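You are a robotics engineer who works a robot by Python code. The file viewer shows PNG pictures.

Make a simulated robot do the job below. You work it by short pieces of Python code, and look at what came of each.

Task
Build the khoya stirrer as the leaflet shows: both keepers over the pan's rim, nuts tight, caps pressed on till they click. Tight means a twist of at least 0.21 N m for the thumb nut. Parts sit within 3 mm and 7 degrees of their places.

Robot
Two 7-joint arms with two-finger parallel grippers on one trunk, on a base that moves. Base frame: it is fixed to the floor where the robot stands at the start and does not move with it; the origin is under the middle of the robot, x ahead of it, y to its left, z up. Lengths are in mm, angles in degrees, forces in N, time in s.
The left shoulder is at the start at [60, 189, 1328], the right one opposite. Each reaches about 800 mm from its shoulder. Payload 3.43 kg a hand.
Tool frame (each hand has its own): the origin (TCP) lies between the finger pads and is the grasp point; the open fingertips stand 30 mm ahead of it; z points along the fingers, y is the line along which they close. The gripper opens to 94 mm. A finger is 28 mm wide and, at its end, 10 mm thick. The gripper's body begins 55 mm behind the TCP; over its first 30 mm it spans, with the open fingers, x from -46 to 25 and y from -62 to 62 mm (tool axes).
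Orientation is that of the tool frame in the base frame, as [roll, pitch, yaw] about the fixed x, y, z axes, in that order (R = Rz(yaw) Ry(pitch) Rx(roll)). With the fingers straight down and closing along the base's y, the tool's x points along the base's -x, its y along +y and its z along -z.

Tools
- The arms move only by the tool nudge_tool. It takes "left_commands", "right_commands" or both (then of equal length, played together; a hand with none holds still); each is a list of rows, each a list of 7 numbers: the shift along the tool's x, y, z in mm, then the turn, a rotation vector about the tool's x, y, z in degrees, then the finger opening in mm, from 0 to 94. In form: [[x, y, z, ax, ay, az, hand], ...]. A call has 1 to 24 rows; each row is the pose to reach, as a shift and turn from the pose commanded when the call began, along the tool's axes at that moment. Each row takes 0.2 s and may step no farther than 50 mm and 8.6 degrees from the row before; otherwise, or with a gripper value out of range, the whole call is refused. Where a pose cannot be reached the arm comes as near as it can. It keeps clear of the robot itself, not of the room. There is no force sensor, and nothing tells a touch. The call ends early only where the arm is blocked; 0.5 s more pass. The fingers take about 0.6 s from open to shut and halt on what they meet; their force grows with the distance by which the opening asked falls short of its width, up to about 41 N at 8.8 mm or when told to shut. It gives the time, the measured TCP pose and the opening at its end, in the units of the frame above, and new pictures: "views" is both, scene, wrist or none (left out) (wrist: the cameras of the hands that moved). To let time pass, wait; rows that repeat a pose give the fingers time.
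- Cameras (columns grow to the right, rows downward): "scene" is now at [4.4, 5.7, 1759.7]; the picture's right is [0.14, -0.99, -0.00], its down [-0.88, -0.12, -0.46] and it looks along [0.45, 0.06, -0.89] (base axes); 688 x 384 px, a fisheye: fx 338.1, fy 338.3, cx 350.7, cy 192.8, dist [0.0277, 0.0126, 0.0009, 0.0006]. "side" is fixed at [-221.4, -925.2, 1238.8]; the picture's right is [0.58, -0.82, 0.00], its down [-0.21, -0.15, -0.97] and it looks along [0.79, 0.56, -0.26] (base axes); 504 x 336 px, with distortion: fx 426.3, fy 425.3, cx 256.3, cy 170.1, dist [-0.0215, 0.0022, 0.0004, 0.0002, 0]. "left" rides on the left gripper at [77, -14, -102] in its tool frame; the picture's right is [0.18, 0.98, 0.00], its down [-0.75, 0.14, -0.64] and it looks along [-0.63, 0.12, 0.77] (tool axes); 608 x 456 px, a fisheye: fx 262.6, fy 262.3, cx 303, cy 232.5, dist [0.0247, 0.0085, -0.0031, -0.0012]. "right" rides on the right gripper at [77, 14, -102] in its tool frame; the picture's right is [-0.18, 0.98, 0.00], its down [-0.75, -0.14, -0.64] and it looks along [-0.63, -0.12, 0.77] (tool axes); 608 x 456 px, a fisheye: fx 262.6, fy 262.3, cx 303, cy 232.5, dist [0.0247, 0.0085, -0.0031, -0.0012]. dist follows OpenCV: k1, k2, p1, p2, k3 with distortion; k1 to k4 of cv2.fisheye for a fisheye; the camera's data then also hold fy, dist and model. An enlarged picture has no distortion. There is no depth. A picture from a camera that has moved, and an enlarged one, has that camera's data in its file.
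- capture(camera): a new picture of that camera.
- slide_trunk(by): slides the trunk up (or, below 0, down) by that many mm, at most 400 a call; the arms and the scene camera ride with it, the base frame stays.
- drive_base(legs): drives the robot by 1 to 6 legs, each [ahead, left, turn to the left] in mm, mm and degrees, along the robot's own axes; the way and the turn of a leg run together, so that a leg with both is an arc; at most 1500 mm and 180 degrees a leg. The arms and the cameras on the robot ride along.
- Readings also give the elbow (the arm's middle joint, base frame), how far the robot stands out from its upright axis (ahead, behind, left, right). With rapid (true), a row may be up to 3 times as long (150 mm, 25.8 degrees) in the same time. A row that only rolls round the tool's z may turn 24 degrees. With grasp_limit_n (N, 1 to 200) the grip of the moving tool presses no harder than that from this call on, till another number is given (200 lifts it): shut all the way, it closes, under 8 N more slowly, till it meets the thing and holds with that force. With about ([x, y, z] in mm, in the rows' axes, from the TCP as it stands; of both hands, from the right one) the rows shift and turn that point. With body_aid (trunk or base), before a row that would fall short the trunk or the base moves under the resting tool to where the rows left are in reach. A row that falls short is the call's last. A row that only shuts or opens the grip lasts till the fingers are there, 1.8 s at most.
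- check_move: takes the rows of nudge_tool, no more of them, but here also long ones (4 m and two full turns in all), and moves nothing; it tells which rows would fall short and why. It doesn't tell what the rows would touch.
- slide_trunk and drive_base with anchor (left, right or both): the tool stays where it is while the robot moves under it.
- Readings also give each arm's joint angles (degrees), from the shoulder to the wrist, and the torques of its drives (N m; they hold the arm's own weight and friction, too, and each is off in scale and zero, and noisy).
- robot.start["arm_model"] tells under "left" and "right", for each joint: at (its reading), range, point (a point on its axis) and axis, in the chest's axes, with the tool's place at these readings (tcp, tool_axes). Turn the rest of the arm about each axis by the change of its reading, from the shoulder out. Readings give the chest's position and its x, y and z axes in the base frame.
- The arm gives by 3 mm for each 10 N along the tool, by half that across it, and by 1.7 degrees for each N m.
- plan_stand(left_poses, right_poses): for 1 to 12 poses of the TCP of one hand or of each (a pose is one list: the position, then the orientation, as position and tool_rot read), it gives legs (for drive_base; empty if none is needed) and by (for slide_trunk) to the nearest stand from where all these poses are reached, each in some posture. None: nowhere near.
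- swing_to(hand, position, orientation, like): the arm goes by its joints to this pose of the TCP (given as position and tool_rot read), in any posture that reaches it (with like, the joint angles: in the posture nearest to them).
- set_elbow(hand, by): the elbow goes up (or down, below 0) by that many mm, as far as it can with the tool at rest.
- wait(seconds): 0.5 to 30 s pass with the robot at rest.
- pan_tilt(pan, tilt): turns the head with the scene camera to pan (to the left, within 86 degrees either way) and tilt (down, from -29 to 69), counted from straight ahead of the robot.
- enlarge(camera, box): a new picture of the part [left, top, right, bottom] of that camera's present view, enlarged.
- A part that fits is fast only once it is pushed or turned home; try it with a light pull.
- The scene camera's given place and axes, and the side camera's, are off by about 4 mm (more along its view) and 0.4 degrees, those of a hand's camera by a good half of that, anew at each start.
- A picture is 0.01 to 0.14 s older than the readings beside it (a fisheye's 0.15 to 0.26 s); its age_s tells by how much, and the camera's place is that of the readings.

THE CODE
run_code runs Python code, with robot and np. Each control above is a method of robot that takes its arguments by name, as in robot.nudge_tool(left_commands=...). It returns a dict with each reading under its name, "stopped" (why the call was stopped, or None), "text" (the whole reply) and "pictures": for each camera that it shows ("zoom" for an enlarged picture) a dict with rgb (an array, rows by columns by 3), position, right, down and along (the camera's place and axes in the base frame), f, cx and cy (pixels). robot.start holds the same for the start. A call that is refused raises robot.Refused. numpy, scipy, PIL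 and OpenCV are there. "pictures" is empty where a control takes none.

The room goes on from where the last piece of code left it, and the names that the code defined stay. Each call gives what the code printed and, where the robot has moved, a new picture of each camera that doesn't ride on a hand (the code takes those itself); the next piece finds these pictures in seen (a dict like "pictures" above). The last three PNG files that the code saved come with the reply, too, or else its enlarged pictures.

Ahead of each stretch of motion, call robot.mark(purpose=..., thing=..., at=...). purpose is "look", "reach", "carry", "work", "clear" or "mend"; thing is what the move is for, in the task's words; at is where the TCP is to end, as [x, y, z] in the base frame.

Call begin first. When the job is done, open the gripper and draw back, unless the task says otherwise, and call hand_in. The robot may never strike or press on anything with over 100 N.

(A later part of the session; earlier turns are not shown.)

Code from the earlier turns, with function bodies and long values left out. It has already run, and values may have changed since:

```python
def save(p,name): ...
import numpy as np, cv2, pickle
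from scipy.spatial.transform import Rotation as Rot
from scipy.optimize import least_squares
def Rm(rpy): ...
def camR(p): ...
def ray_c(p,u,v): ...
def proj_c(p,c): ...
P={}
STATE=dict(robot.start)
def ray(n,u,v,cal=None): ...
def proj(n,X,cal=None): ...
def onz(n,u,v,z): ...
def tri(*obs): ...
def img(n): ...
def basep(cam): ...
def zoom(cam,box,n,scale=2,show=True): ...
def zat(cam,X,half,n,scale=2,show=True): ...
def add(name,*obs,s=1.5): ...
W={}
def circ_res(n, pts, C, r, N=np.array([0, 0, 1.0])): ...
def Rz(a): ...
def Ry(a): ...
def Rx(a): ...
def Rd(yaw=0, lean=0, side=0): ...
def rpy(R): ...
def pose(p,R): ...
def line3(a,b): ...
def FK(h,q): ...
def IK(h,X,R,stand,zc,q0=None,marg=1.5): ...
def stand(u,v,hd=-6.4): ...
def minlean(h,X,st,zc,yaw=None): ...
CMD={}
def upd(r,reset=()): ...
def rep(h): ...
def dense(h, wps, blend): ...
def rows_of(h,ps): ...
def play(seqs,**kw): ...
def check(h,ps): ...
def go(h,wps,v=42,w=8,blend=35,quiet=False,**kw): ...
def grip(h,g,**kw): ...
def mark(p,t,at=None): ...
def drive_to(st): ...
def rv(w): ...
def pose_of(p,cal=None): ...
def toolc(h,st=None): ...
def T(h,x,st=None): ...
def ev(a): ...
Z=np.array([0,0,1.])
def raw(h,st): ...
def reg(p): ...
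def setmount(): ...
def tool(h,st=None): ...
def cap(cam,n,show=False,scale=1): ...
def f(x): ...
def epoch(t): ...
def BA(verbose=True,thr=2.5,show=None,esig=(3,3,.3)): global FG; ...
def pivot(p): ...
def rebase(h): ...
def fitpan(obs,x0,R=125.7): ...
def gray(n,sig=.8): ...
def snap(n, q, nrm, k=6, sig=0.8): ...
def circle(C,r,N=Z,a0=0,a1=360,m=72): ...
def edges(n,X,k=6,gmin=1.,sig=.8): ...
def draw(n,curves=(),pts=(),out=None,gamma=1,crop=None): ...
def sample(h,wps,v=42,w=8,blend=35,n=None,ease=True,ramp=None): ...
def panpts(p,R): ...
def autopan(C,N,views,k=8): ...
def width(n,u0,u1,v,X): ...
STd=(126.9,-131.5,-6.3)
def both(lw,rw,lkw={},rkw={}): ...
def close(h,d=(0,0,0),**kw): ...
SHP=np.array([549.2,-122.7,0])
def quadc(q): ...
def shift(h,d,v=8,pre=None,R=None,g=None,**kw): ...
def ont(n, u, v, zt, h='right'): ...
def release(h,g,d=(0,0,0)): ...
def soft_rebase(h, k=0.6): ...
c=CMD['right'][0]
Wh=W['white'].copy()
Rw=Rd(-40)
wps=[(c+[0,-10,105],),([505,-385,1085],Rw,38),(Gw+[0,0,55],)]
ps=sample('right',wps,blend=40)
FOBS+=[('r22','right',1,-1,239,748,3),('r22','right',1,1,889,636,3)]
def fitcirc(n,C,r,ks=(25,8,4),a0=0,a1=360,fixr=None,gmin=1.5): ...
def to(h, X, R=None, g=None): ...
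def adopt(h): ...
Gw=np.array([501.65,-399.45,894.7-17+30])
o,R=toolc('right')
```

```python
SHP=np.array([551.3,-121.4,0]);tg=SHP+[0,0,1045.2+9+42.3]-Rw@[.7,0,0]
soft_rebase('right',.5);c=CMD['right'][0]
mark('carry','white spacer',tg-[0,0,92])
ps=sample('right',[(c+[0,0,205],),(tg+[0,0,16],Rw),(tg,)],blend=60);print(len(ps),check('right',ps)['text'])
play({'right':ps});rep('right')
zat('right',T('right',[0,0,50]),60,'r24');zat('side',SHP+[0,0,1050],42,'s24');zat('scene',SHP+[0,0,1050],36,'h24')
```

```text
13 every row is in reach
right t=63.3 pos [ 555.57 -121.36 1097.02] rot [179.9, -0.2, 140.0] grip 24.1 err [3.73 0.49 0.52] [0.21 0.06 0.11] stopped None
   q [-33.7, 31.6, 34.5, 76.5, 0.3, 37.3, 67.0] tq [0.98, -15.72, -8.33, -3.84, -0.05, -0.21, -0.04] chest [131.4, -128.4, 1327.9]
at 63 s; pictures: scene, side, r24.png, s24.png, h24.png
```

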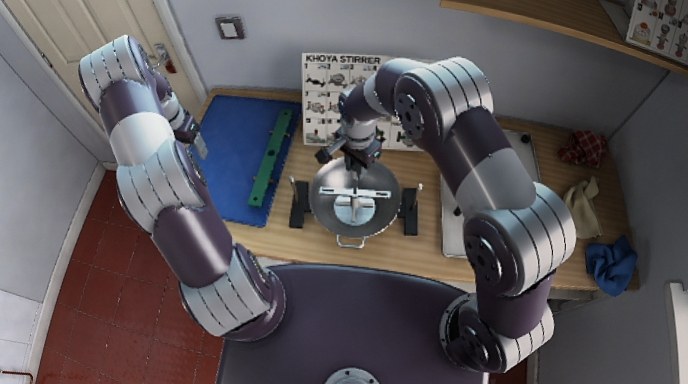

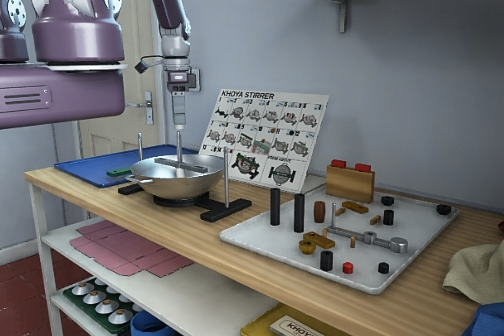

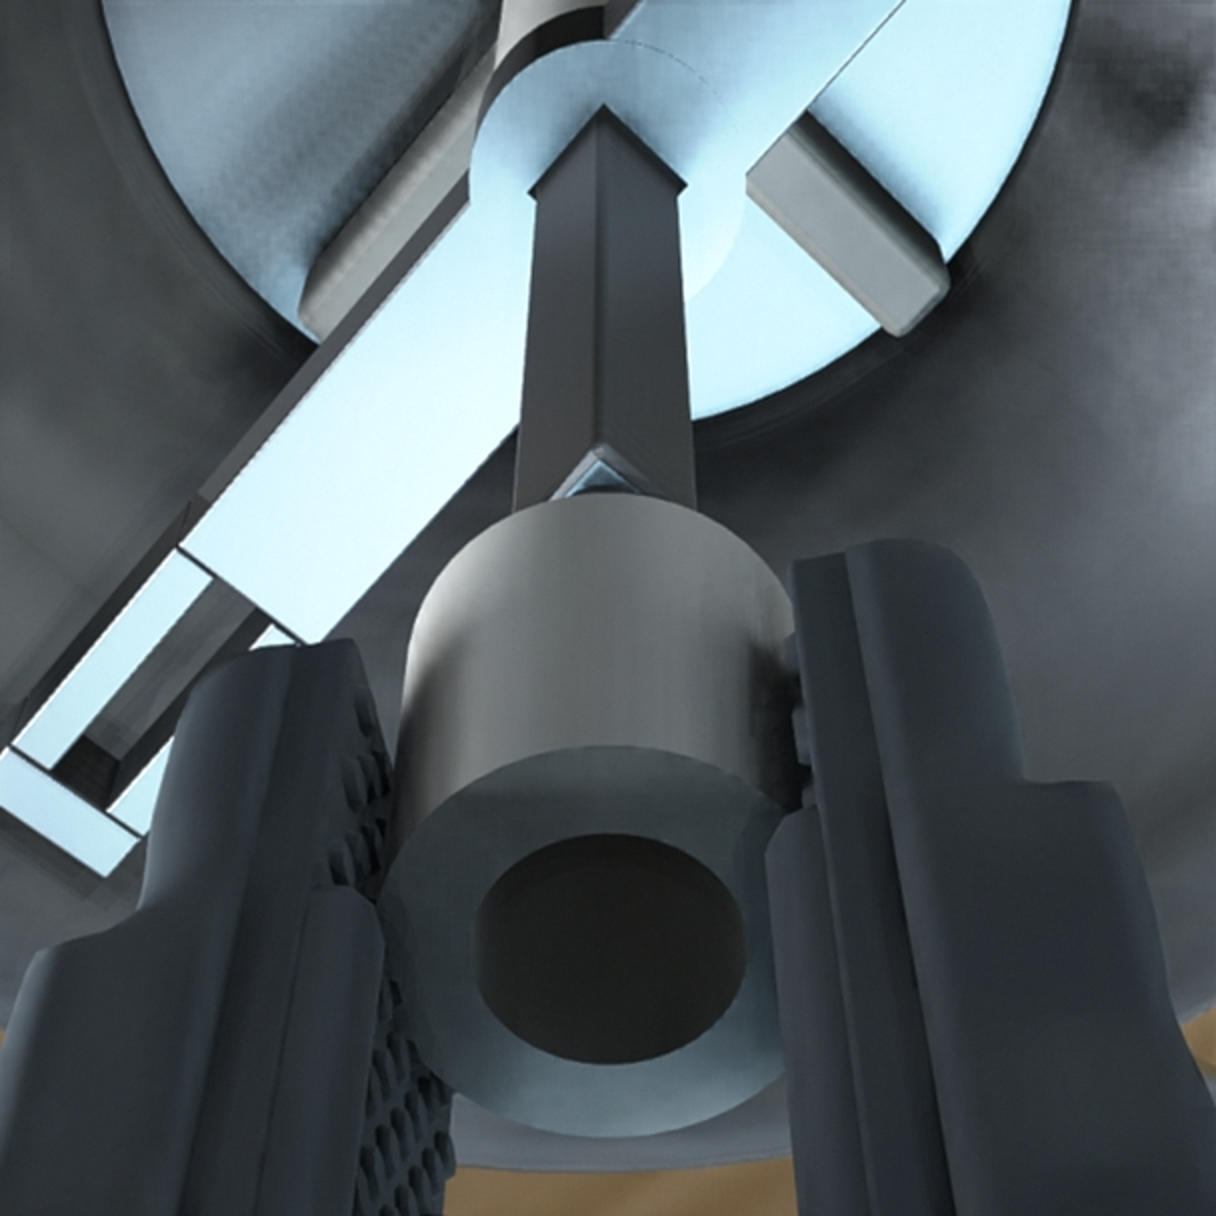

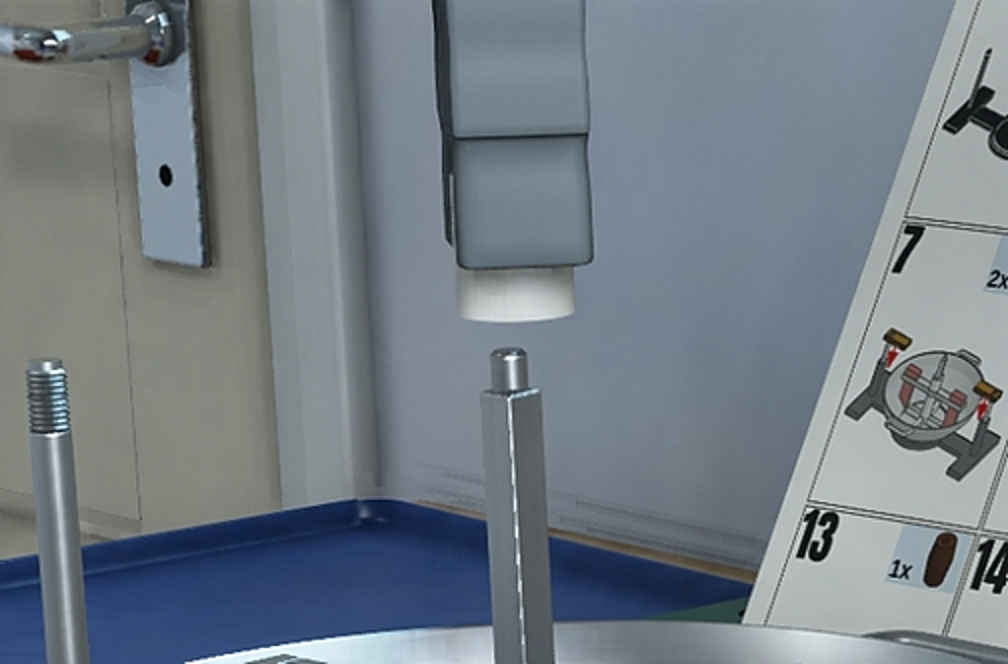

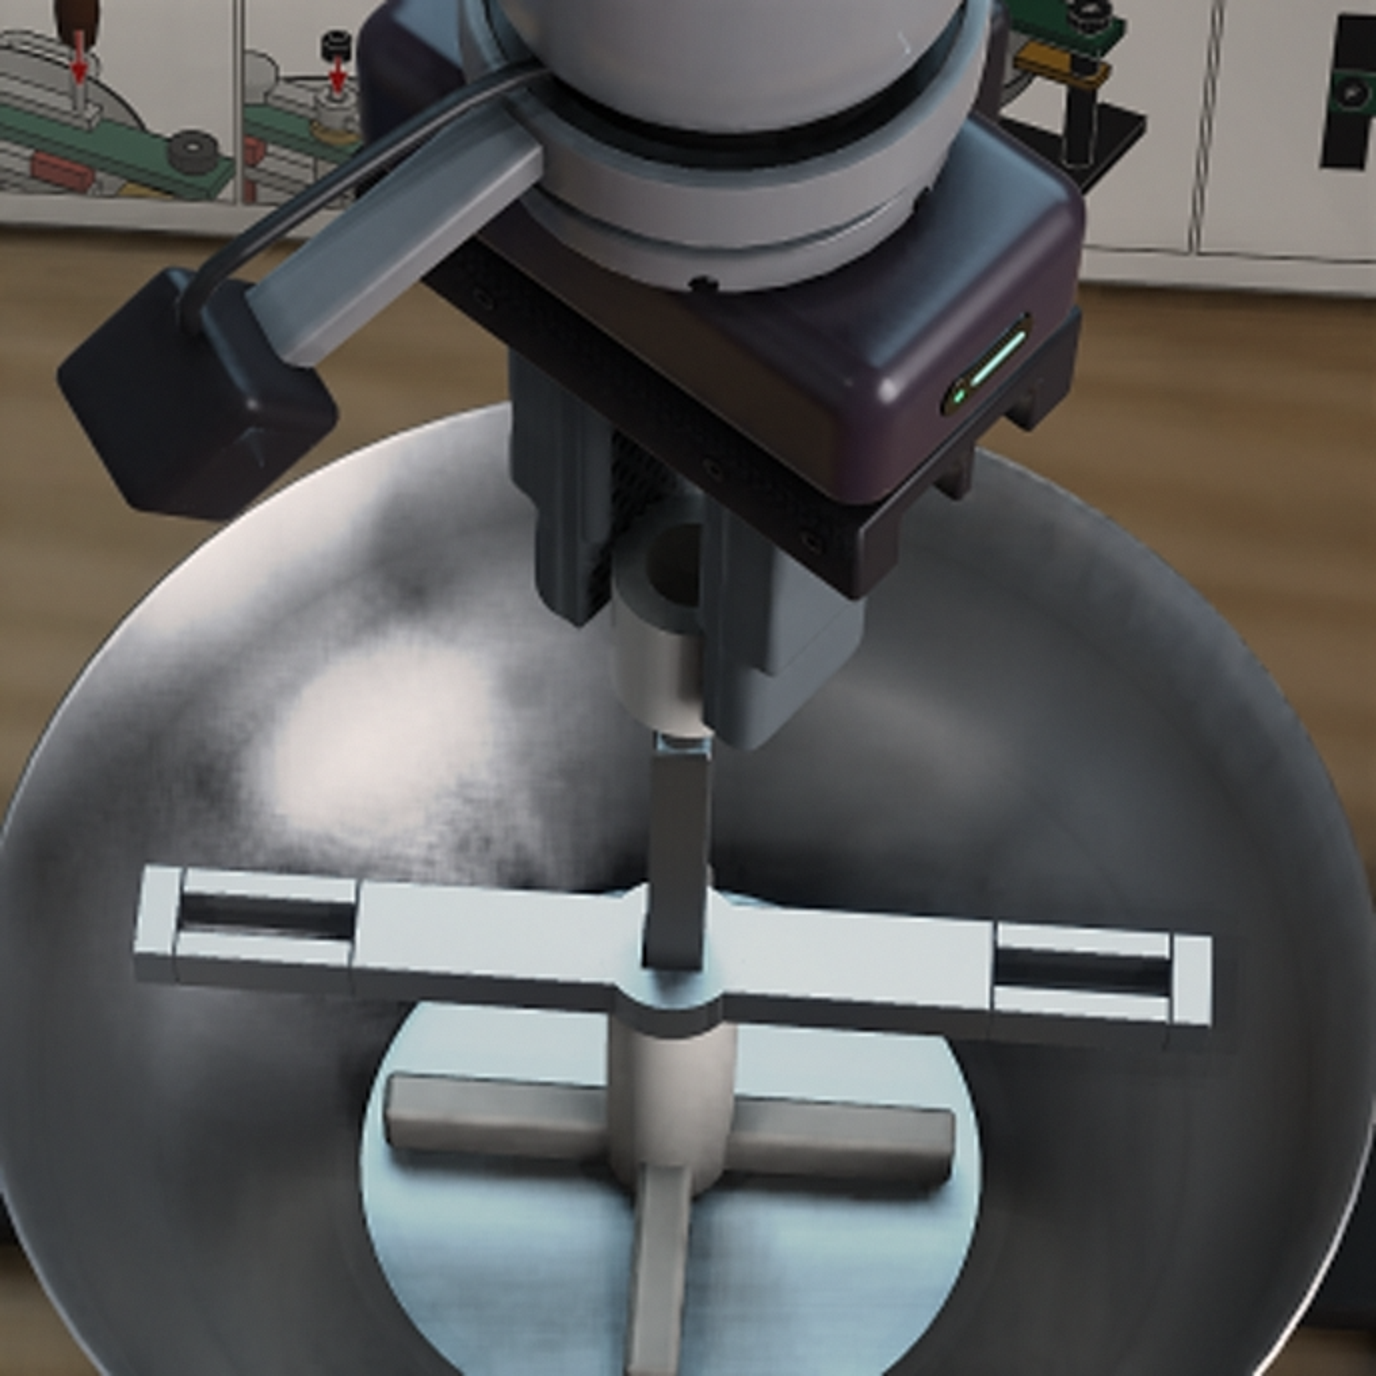

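```python
def sil(n,C,r,z0,z1,ks=(14,5),gmin=1.5,m=15):
    # bearing plane of an upright cylinder's axis: returns point on it, horizontal normal, radius
    C=np.array(C,float);o=pose_of(P[n])[0]
    for k in ks:
        d=C-o;d[2]=0;D=np.linalg.norm(d);d/=D;nn=np.cross(Z,d);a=np.arcsin(r/D);b=[];sd=[];E=[]
        for s in(1,-1):
            X=C[None]*[1,1,0]+s*r*np.cos(a)*nn-r*np.sin(a)*d+np.outer(np.linspace(z0,z1,m),Z);e=edges(n,X,k,gmin);E+=list(e)
            an=[np.arctan2(ray(n,*p)[1]@nn,ray(n,*p)[1]@d) for p in e];b.append(np.median(an));sd.append(np.median(np.abs(an-b[-1]))*D)
        mid=(b[0]+b[1])/2;r=D*np.sin((b[0]-b[1])/2);C=o*[1,1,0]+D*(np.cos(mid)*d+np.sin(mid)*nn)
    d=C-o;d[2]=0;nn=np.cross(Z,d/np.linalg.norm(d));print('  sil',n,'r %.2f'%r,'mad',np.round(sd,2),len(E));return C[:2],nn[:2]
def bear(n,u,v):
    o,d=ray(n,u,v);nn=np.cross(Z,d);return o[:2],nn[:2]/np.linalg.norm(nn)
def thru(n,C):
    o=pose_of(P[n])[0];nn=np.cross(Z,np.array(C)-o);return np.array(C[:2]),nn[:2]/np.linalg.norm(nn)
def meet(*L):
    A=np.array([l[1] for l in L]);b=np.array([l[0]@l[1] for l in L]);x=np.linalg.lstsq(A,b,rcond=None)[0]
    if len(L)>2: print('  meet res',A@x-b)
    return np.r_[x,0]
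o=T('right',[.7,0,42.3]);print(o)
cb=fitcirc('r24',o,12.7,a0=75,a1=205,fixr=12.7);ct=fitcirc('r24',T('right',[.7,0,11.8]),7.5);print(cb,ct)
A=meet(thru('r24',cb[0]),sil('s24',o,12.7,o[2]+2,o[2]+8))
B=meet(sil('r24',SHP+[2,0,0],6.5,1022,1034),sil('s24',SHP,3.75,1038.5,1043))
print(A,B,B-A)
```

```text
[ 554.98 -120.75 1054.72]
(array([ 554.36, -120.28, 1054.72]), np.float64(12.908265789562247), 71, np.float64(0.009801631890271646)) (array([ 554.59, -120.53, 1085.22]), np.float64(7.611889888688121), 69, np.float64(0.24193607023124947))
  sil s24 r 12.84 mad [0.11 0.05] 30
  sil r24 r 6.24 mad [0.11 0.11] 19
  sil s24 r 2.69 mad [0. 0.] 30
[ 555.12 -121.19    0.  ] [ 551.37 -119.88    0.  ] [-3.75  1.32  0.  ]
at 63 s; pictures: none, as the robot has not moved
```

```python
B=meet(sil('r24',SHP+[2,0,0],6.5,1022,1034),sil('s24',SHP,6.3,1024,1034,ks=(5,3)));print(B-A)
B2=meet(bear('r24',605.5,480),bear('s24',508,370));A2=meet(thru('r24',cb[0]),bear('s24',517.5,300));print(B2-A2,B,B2)
print(meet(bear('h24',681,770),bear('s24',508,370)),meet(bear('h24',688,560),bear('s24',517.5,300)))
```

```text
sil r24 r 6.24 mad [0.11 0.11] 19
  sil s24 r 6.63 mad [0.05 0.  ] 30
[-2.92  0.26  0.  ]
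[-1.86  2.24  0.  ] [ 552.2  -120.93    0.  ] [ 553.52 -119.26    0.  ]
[ 551.18 -121.68    0.  ] [ 555.1  -121.78    0.  ]
at 63 s; pictures: none, as the robot has not moved
```

```python
B=meet(sil('r24',B2,6.5,985,1015,ks=(10,4)),sil('s24',SHP,6.3,1024,1034,ks=(5,3)));print(B,B-A)
draw('r24',[circle(A+[0,0,o[2]],12.7),circle(ct[0],7.5),[B+[0,0,961],B+[0,0,1045]],circle(B+[0,0,1036.7],6.7)])
```

```text
sil r24 r 6.53 mad [0.04 0.04] 30
  sil s24 r 6.63 mad [0.05 0.  ] 30
[ 553.7  -119.37    0.  ] [-1.42  1.82  0.  ]
at 63 s; pictures: r24.png
```

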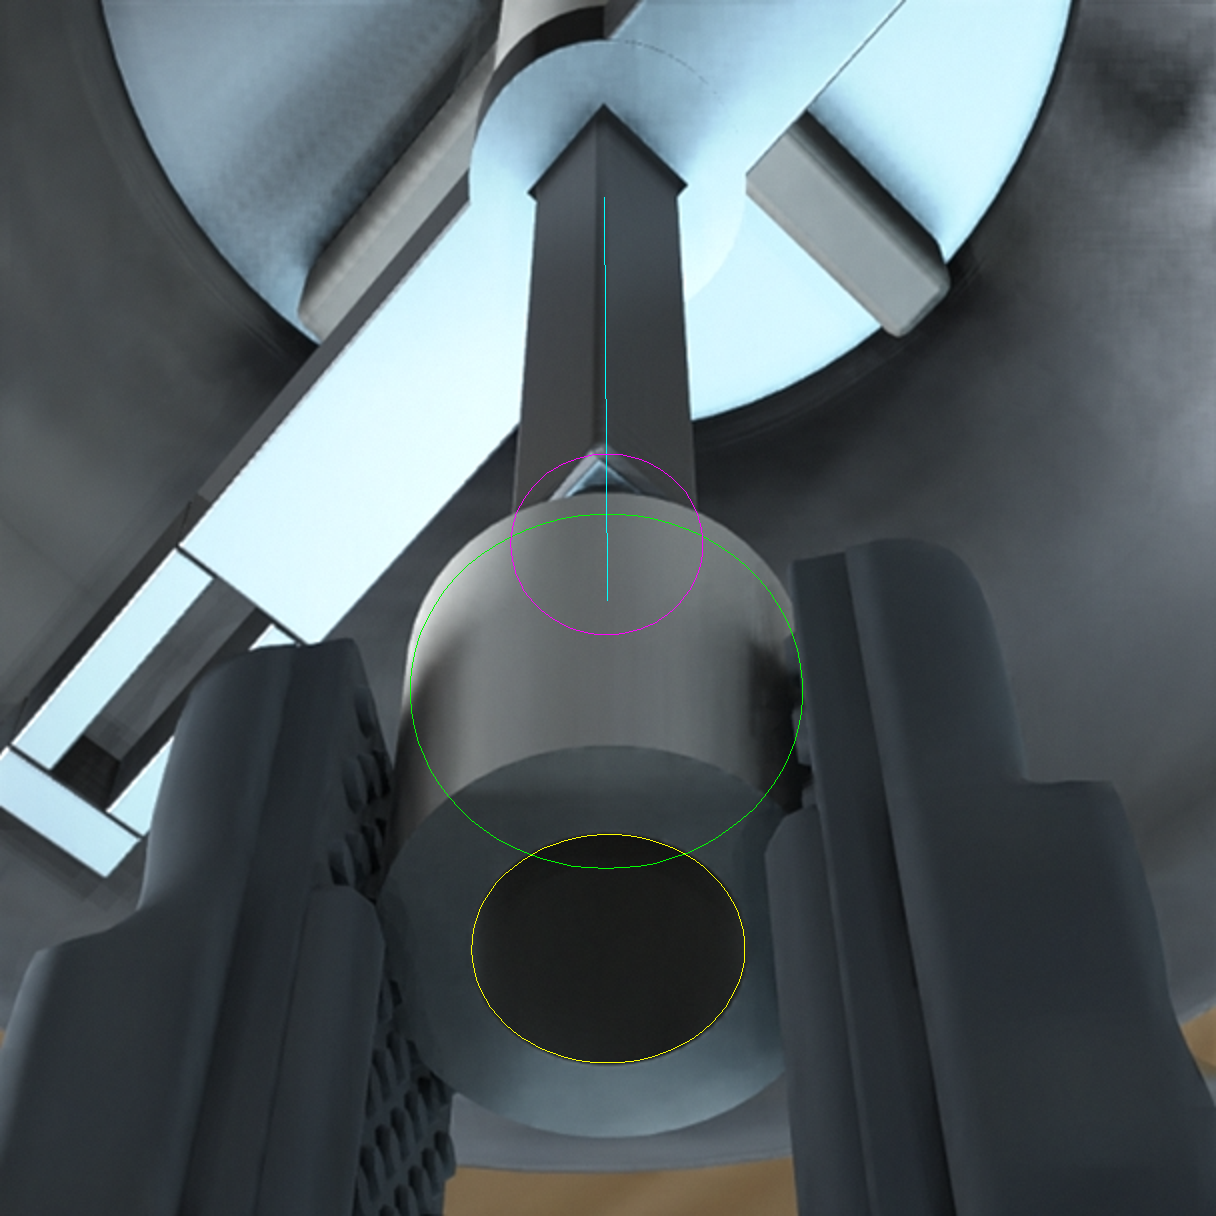

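```python
z0=toolc('right')[0][2]
shift('right',[-1.6,2.0,-24],pre=-5,v=7)
zat('right',T('right',[0,0,40]),60,'r25',scale=1);zat('side',SHP+[0,0,1040],42,'s25')
```

```text
right t=64.7 pos [ 554.28 -118.03 1072.72] rot [179.9, -0.2, 140.1] grip 24.1 err [4.05 1.82 0.22] [ 0.23  0.04 -0.01] stopped None
   q [-34.2, 34.5, 35.5, 75.2, 0.4, 34.7, 67.4] tq [1.06, -15.85, -8.53, -3.65, -0.08, -0.06, 0.04] chest [131.8, -126.8, 1327.2]
at 65 s; pictures: scene, side, r25.png, s25.png
```

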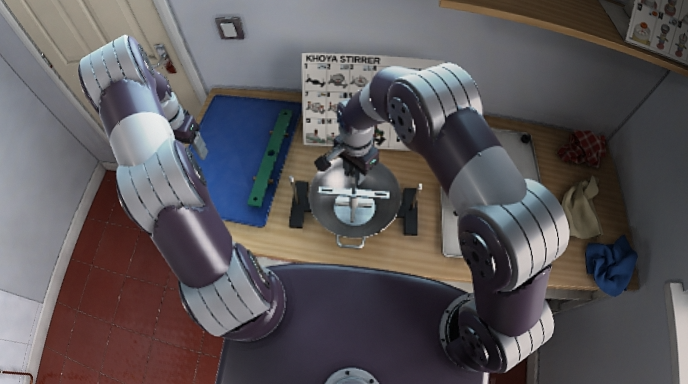

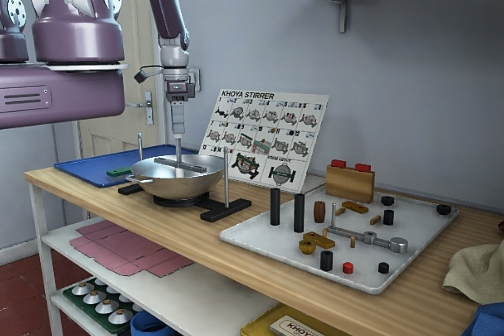

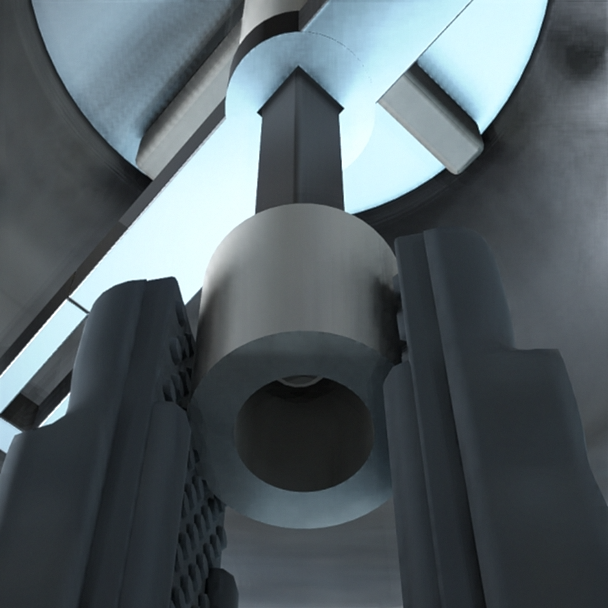

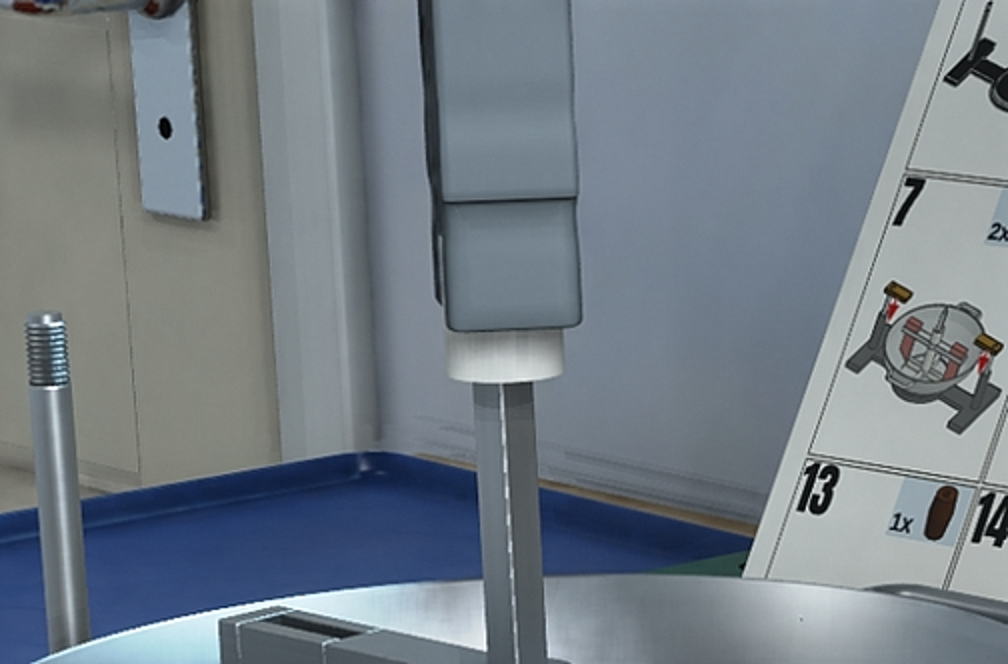

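```python
zat('scene',SHP+[0,0,1050],36,'h25',show=False);zoom('side',[135,115,235,200],'s25b')
def pshift(a,b,box):
    A=np.array(img(a).convert('L'),np.float32)[box[1]:box[3],box[0]:box[2]];B=np.array(img(b).convert('L'),np.float32)[box[1]:box[3],box[0]:box[2]]
    w=cv2.createHanningWindow(A.shape[::-1],cv2.CV_32F);return np.round(cv2.phaseCorrelate(A,B,w)[0],2)
print(P['h24']['cx'],P['h25']['cx'],P['h24']['cy'],P['h25']['cy'],P['h24']['position'],P['h25']['position'],Rot.from_matrix(P['h25']['R0']@P['h24']['R0'].T).as_rotvec(degrees=True))
print('leaflet',pshift('h24','h25',(0,0,256,256)),'pred',proj('h25',np.array([775.,-50,865]))-proj('h24',np.array([775.,-50,865])))
print('blade',pshift('h24','h25',(370,1050,600,1200)),'carrier',pshift('h24','h25',(120,850,380,1010)),'floor',pshift('h24','h25',(800,1200,1000,1376)))
print('hub',pshift('s22','s25b',(420,415,520,485)),'carrier',pshift('s22','s25b',(550,380,700,460)),'stem',pshift('s22','s25b',(425,230,500,300)))
```

```text
302.6 302.6 473.4 473.4 [ 136.4 -119.1 1760.2] [ 136.3 -118.4 1760.2] [-0.02 -0.    0.  ]
leaflet [-0.31  0.04] pred [ 1.57 -0.18]
blade [-17.9   -0.09] carrier [ 8.78 -0.39] floor [-3.63  3.86]
hub [-6.59 -0.66] carrier [-7.15 -1.12] stem [-6.93  2.39]
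at 65 s; pictures: s25b.png
```

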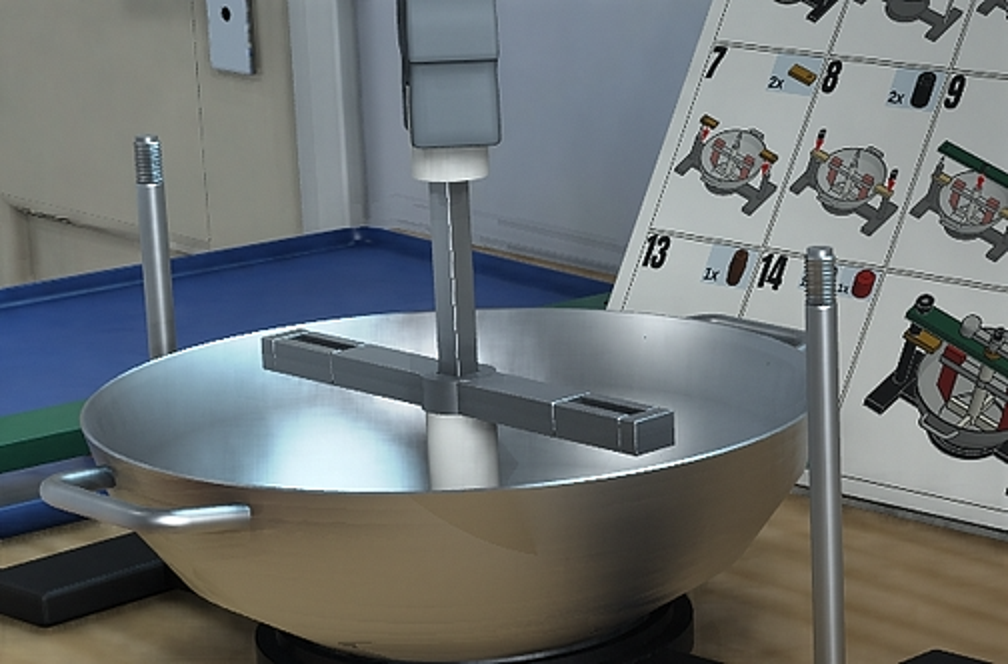

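```python
zat('scene',SHP+[0,0,980],72,'h25b')
for n in ('h22','h25b'):
    c=fitcirc(n,[549.5,-122,880.7],58.6,ks=(10,4),a0=100,a1=260);print(n,c)
```

```text
h22 (array([ 548.57, -121.33,  880.7 ]), np.float64(59.011644771291415), 72, np.float64(0.2928389436155005))
h25b (array([ 548.37, -121.25,  880.7 ]), np.float64(59.07969718456166), 72, np.float64(0.24647821341911721))
at 65 s; pictures: h25b.png
```

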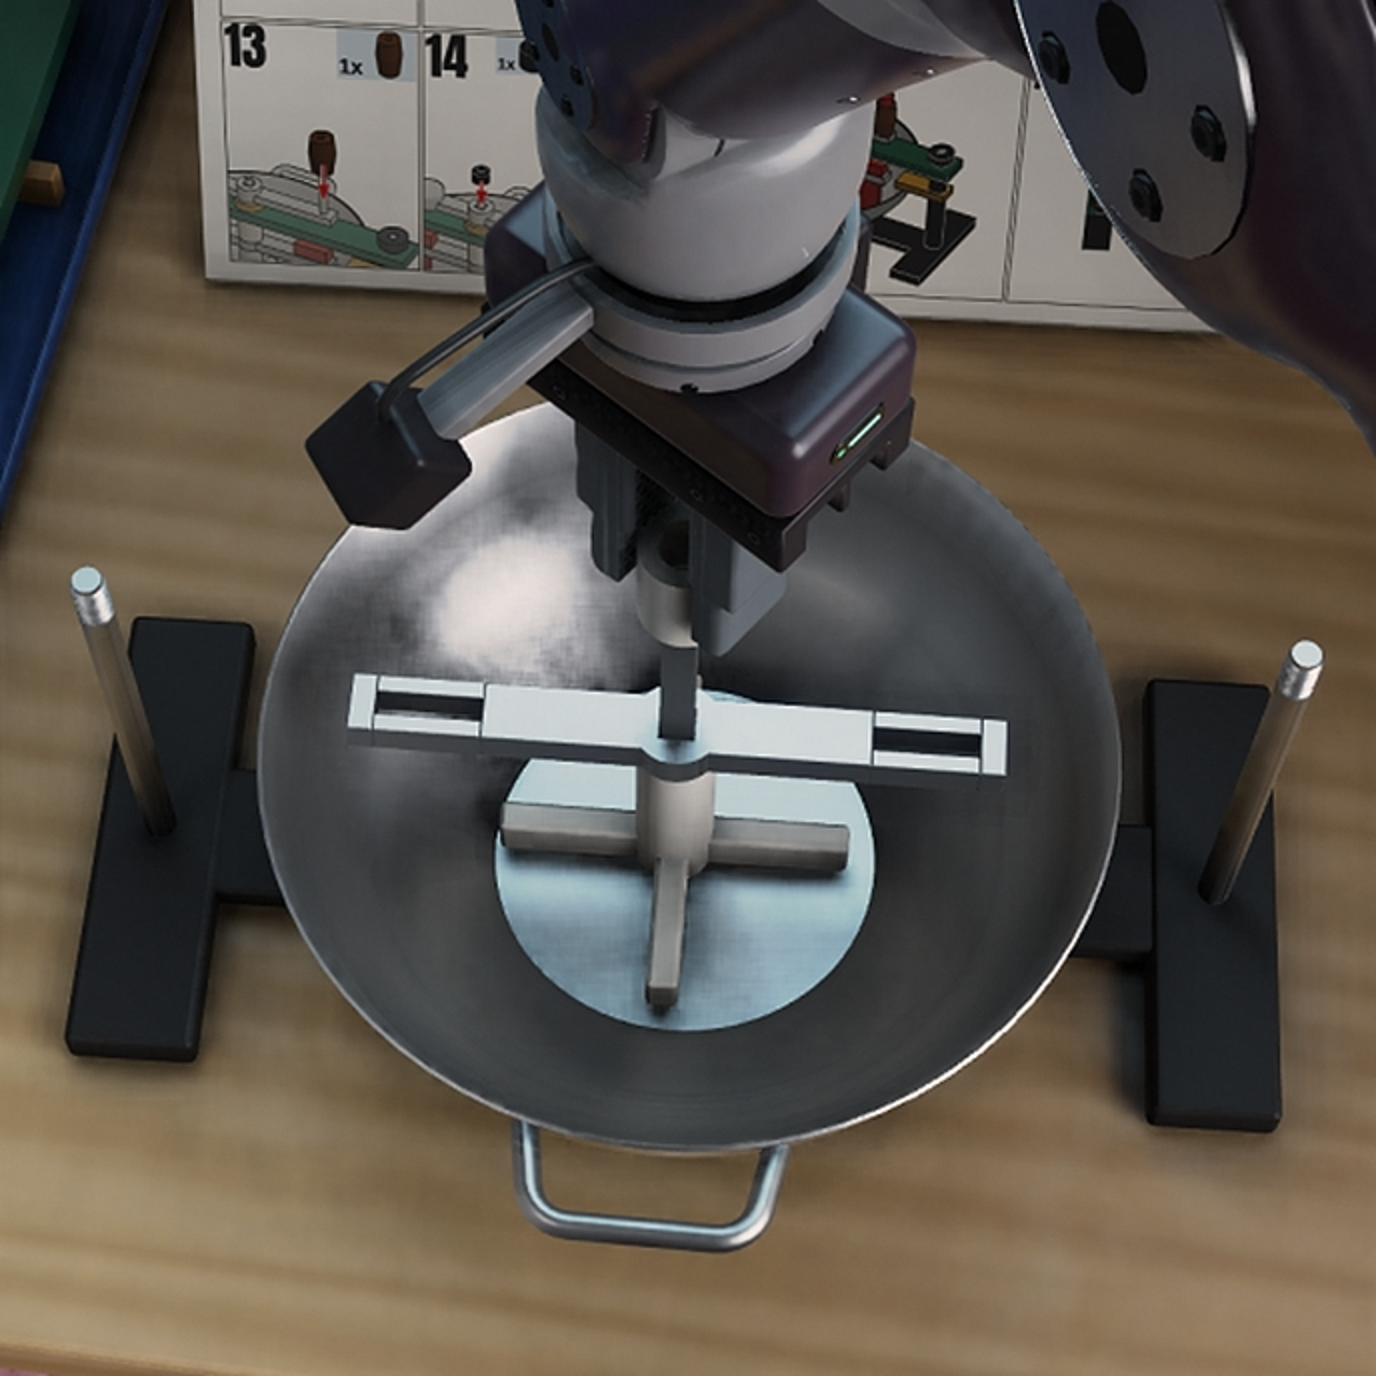

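```python
sl=onz('h25b',87,579,1026.1);sr=onz('h25b',1305,655,1026.1);print(sl,sr,(sl+sr)/2,np.linalg.norm(sl-sr))
def rotor(n,L,R,z=961.4):
    a=onz(n,*L,z);b=onz(n,*R,z);d=a-b;print(n,(a+b)/2,np.linalg.norm(d),np.degrees(np.arctan2(-d[0],d[1])));return (a+b)/2
rotor('h25b',(351,701),(1007,746));rotor('h22',(288,691),(1081,744));rotor('h24',(141,908),(1212,980))
print(meet(bear('h25b',679,700),bear('s25b',459,375)),meet(bear('h22',685,700),bear('s22',465,375)))
```

```text
[ 557.63   43.03 1026.1 ] [ 542.89 -285.67 1026.1 ] [ 550.26 -121.32 1026.1 ] 329.0278931634878
h25b [ 551.51 -118.12  961.4 ] 189.46839865200698 -2.900804559383124
h22 [ 551.62 -120.78  961.4 ] 189.04910492730767 -2.821663288079065
h24 [ 551.71 -121.54  961.4 ] 188.96170632621798 -2.8272328529760222
[ 551.62 -118.27    0.  ] [ 551.68 -121.11    0.  ]
at 65 s; pictures: none, as the robot has not moved
```

```python
def track(a,b,box,guess=(0,0),k=30):
    A=np.array(img(a).convert('L'),np.float32);B=np.array(img(b).convert('L'),np.float32);x0,y0,x1,y1=box;gx,gy=[int(round(v)) for v in guess]
    ya,xa=max(0,y0+gy-k),max(0,x0+gx-k)
    m=cv2.matchTemplate(B[ya:y1+gy+k,xa:x1+gx+k],A[y0:y1,x0:x1],cv2.TM_CCOEFF_NORMED);j,i=np.unravel_index(m.argmax(),m.shape)
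    f=lambda l,c,r:.5*(l-r)/(l-2*c+r)
    d=np.array([xa+i+(f(*m[j,i-1:i+2]) if 0<i<m.shape[1]-1 else 0)-x0,ya+j+(f(*m[j-1:j+2,i]) if 0<j<m.shape[0]-1 else 0)-y0]);c=np.array([(x0+x1)/2,(y0+y1)/2]);return c,c+d,m.max()
c1,c2,q=track('h24','h25',(770,480,900,610),(0,80),50);print(c1,c2,q)
d1,d2,q=track('s24','s25',(440,110,600,325),(-12,60),30);print(d1,d2,q)
X1=onz('h24',*c1,1152);X2=onz('h25',*c2,1152-24);print(X2-X1)
print(meet(bear('h25',*c2),bear('s25',*d2))-meet(bear('h24',*c1),bear('s24',*d1)))
print(pshift('h24','h25',(950,80,1376,300)))
```

```text
[835. 545.] [806.33 642.86] 0.9445988
[520.  217.5] [509.38 279.44] 0.9464715
[ -1.68   3.54 -24.  ]
[-1.34  3.67  0.  ]
[-0.24  0.4 ]
at 65 s; pictures: none, as the robot has not moved
```

```python
c=CMD['right'][0]
go('right',[(c+[0,0,-45],),(c+[-1.0,-3.0,-66],)],v=14,blend=5)
zat('scene',SHP+[0,0,980],72,'h26');zoom('side',[135,115,235,200],'s26')
```

```text
right t=66.6 pos [ 551.18 -121.37 1006.9 ] rot [179.9, -0.1, 140.1] grip 24.1 err [1.94 1.48 0.4 ] [0.12 0.08 0.06] stopped None
   q [-34.0, 43.7, 37.3, 70.5, 0.4, 28.3, 67.2] tq [1.07, -16.61, -7.6, -3.11, -0.1, -0.01, -0.02] chest [131.6, -126.9, 1327.2]
at 67 s; pictures: scene, side, h26.png, s26.png
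```

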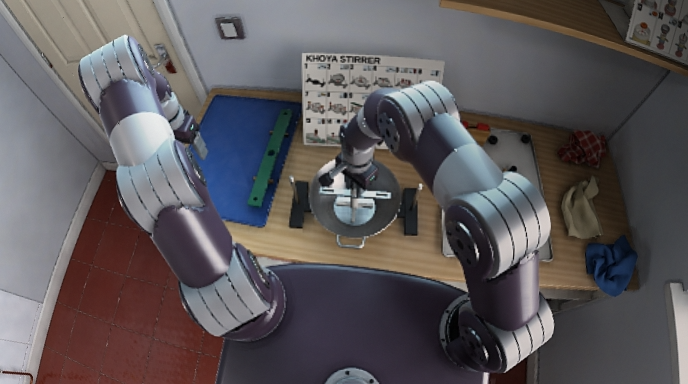

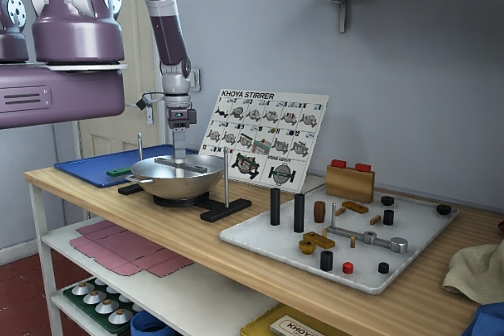

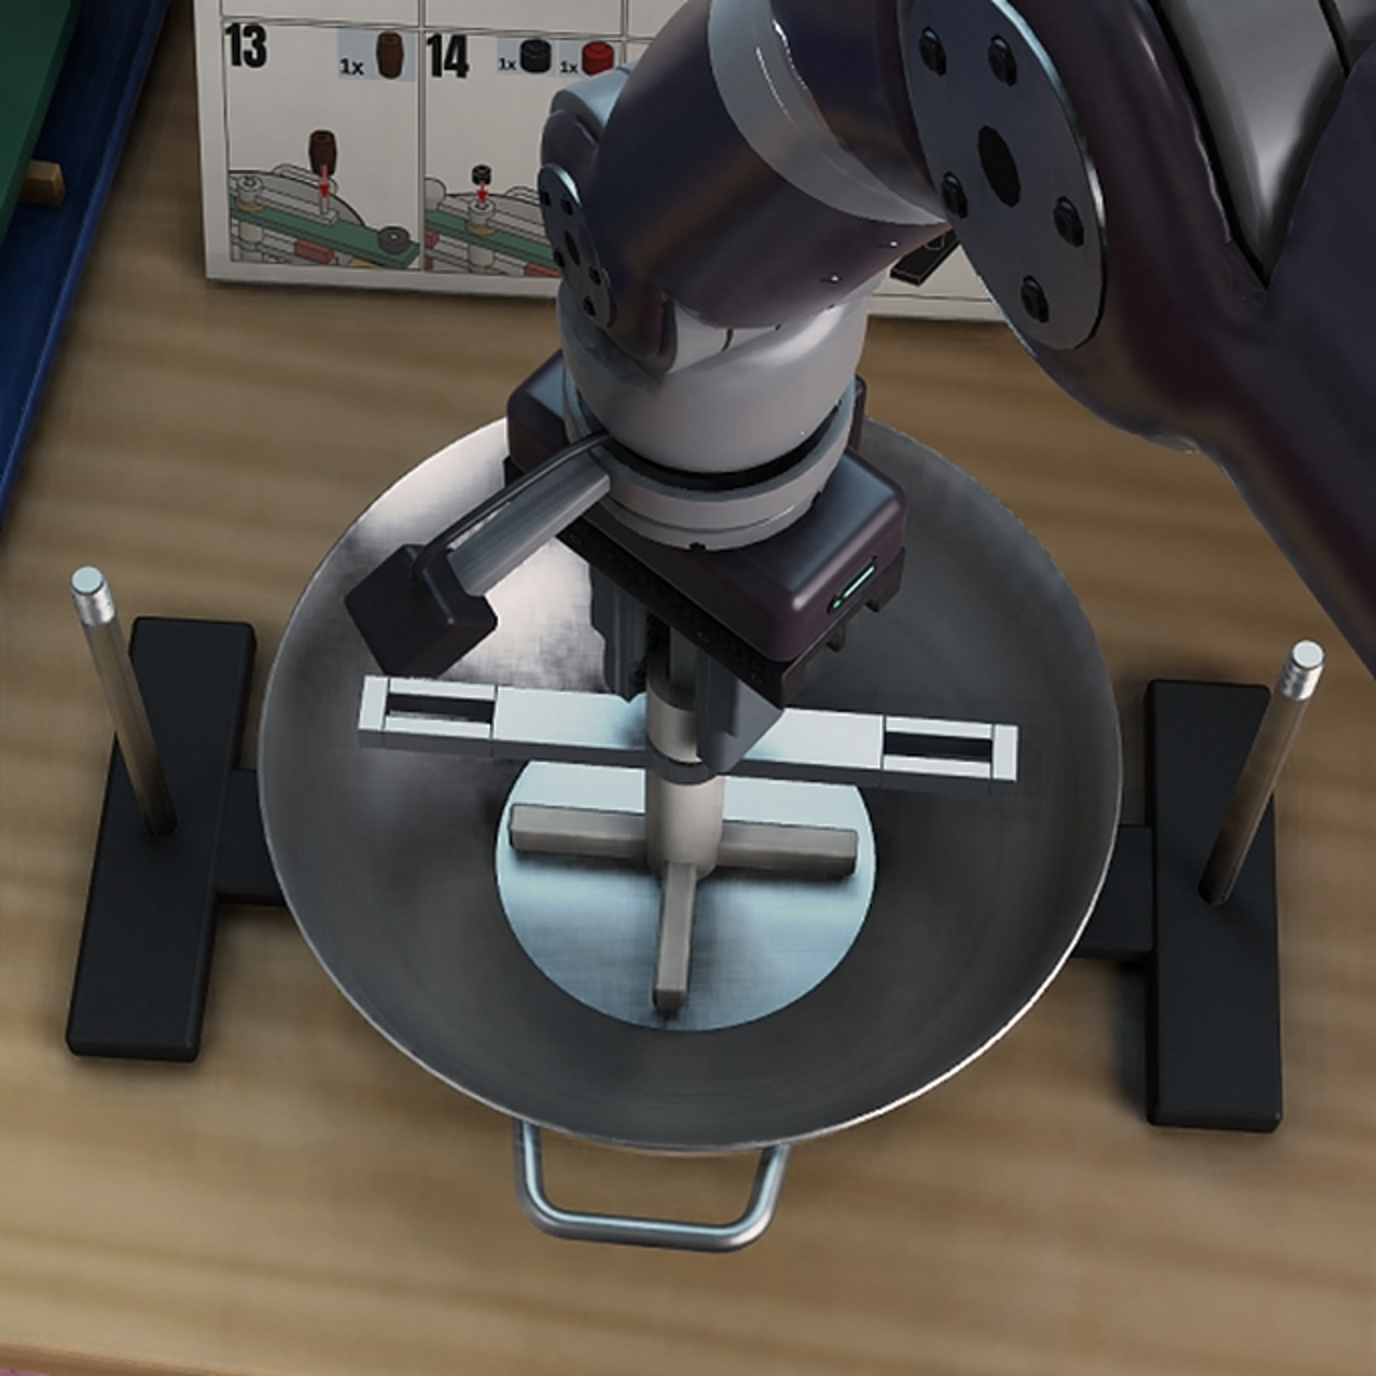

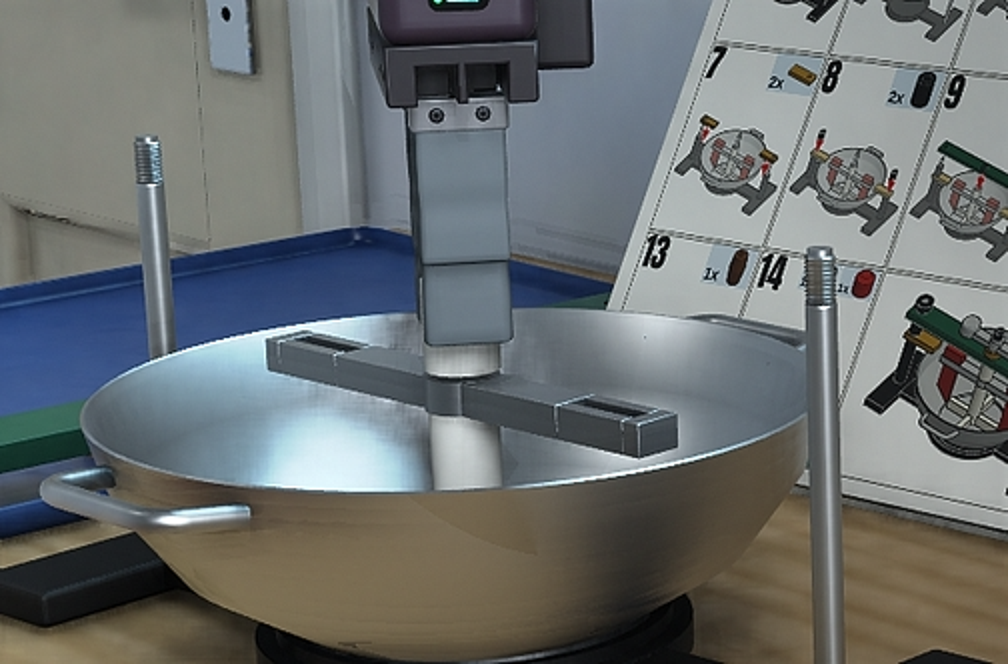

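```python
rotor('h26',(362,704),(1017,752))
zat('side',[805,-492,940],42,'s26r')
q=[onz('h0r',u,v,960) for u,v in((311,168),(401,179),(399,204),(306,192),(483,194),(573,205),(575,231),(481,220))];print(np.round(q,1))
for X in ([812,-457,979],[806,-527,979]):
  for zc in (1280,1250,1220):
    print(X,zc,[(l,[IK('right',np.array(X)-[24*np.sin(np.radians(l)),0,-dz],Rd(-4.5,l),STd,zc)[0].round(1) for dz in (0,75)]) for l in (20,23,26,29)])
```

```text
h26 [ 550.14 -121.11  961.4 ] 189.09107152228472 -3.20076028789595
[[ 817.9 -441.3  960. ]
 [ 816.9 -478.1  960. ]
 [ 802.7 -475.6  960. ]
 [ 804.1 -437.9  960. ]
 [ 813.2 -511.1  960. ]
 [ 812.2 -547.4  960. ]
 [ 797.8 -546.1  960. ]
 [ 798.5 -508.3  960. ]]
[812, -457, 979] 1280 [(20, [np.float64(0.0), np.float64(0.0)]), (23, [np.float64(0.0), np.float64(0.0)]), (26, [np.float64(0.0), np.float64(0.0)]), (29, [np.float64(0.0), np.float64(0.0)])]
[812, -457, 979] 1250 [(20, [np.float64(0.0), np.float64(0.0)]), (23, [np.float64(0.0), np.float64(1.6)]), (26, [np.float64(0.0), np.float64(0.0)]), (29, [np.float64(0.0), np.float64(0.0)])]
[812, -457, 979] 1220 [(20, [np.float64(0.0), np.float64(0.3)]), (23, [np.float64(0.0), np.float64(0.0)]), (26, [np.float64(0.0), np.float64(0.0)]), (29, [np.float64(0.0), np.float64(0.0)])]
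[806, -527, 979] 1280 [(20, [np.float64(9.9), np.float64(4.7)]), (23, [np.float64(2.1), np.float64(0.0)]), (26, [np.float64(0.0), np.float64(0.0)]), (29, [np.float64(0.0), np.float64(0.0)])]
[806, -527, 979] 1250 [(20, [np.float64(6.2), np.float64(6.0)]), (23, [np.float64(0.0), np.float64(0.0)]), (26, [np.float64(0.0), np.float64(0.0)]), (29, [np.float64(0.0), np.float64(0.0)])]
[806, -527, 979] 1220 [(20, [np.float64(4.7), np.float64(8.9)]), (23, [np.float64(0.0), np.float64(0.0)]), (26, [np.float64(0.0), np.float64(0.0)]), (29, [np.float64(0.0), np.float64(4.8)])]
at 67 s; pictures: s26r.png
```

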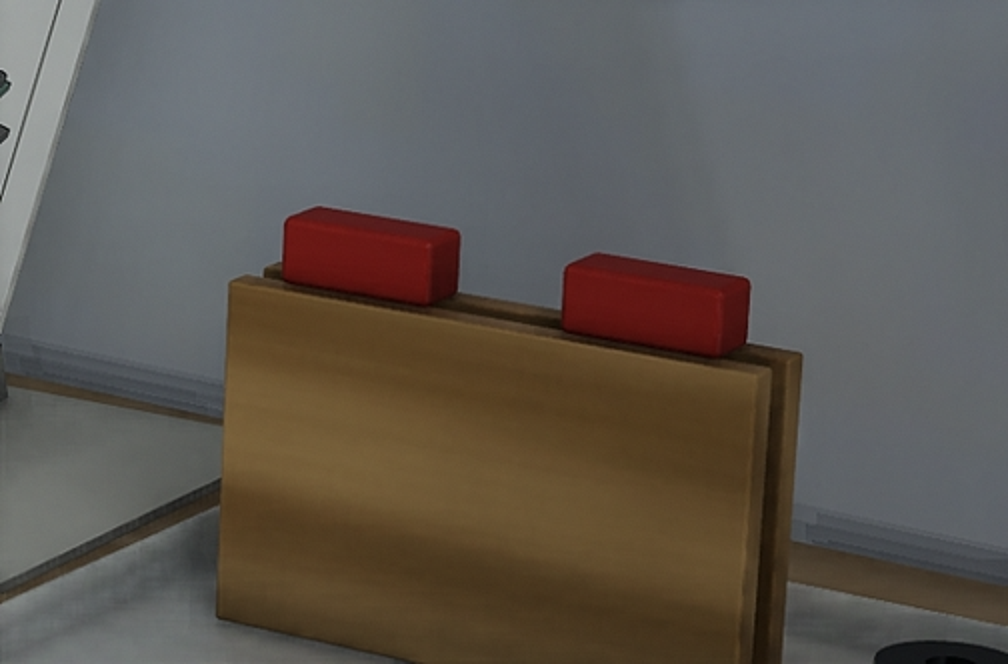

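```python
def trunk(by):
    r=robot.slide_trunk(by=float(by));upd(r)
    for h in CMD: CMD[h]=(CMD[h][0]+[0,0,by],CMD[h][1])
    print(r['stopped'],STATE['chest position'])
c,Rc=CMD['right'];play({'right':[(c+[0,0,-2.3],Rc,0)]})
mark('clear','white spacer',toolc('right')[0]+[0,0,90])
release('right',38);soft_rebase('right',.7)
c=CMD['right'][0];S1=np.array([810.4,-458.2,960.]);Rq=Rd(-4.1,22)
G1=S1+[0,0,-8.5]-30*Rq[:,2]
mark('reach','scraper',G1)
wps=[(c+[0,0,95],),([660,-340,1115],Rd(-12,12),52),(G1+[-14,0,100],Rq,54)]
ps=sample('right',wps,blend=35);print(len(ps),check('right',ps)['text'])
play({'right':ps});trunk(-48);rep('right')
cap('right','r27f',True,2);zat('right',S1,70,'r27');zat('scene',SHP+[0,0,980],72,'h27')
```

```text
14 every row is in reach
None [131.8, -129.3, 1282.1]
right t=72.5 pos [ 782.89 -458.37 1031.58] rot [179.8, 22.0, 175.6] grip 54.2 err [-2.31 -0.97  0.26] [ 0.09 -0.06 -0.11] stopped None
   q [7.2, 64.8, 16.9, 40.4, 6.2, 36.2, -13.6] tq [1.17, -19.84, -9.95, -5.7, 0.03, -0.56, -0.04] chest [131.8, -129.3, 1282.1]
at 72 s; pictures: scene, side, r27f.png, r27.png, h27.png
```

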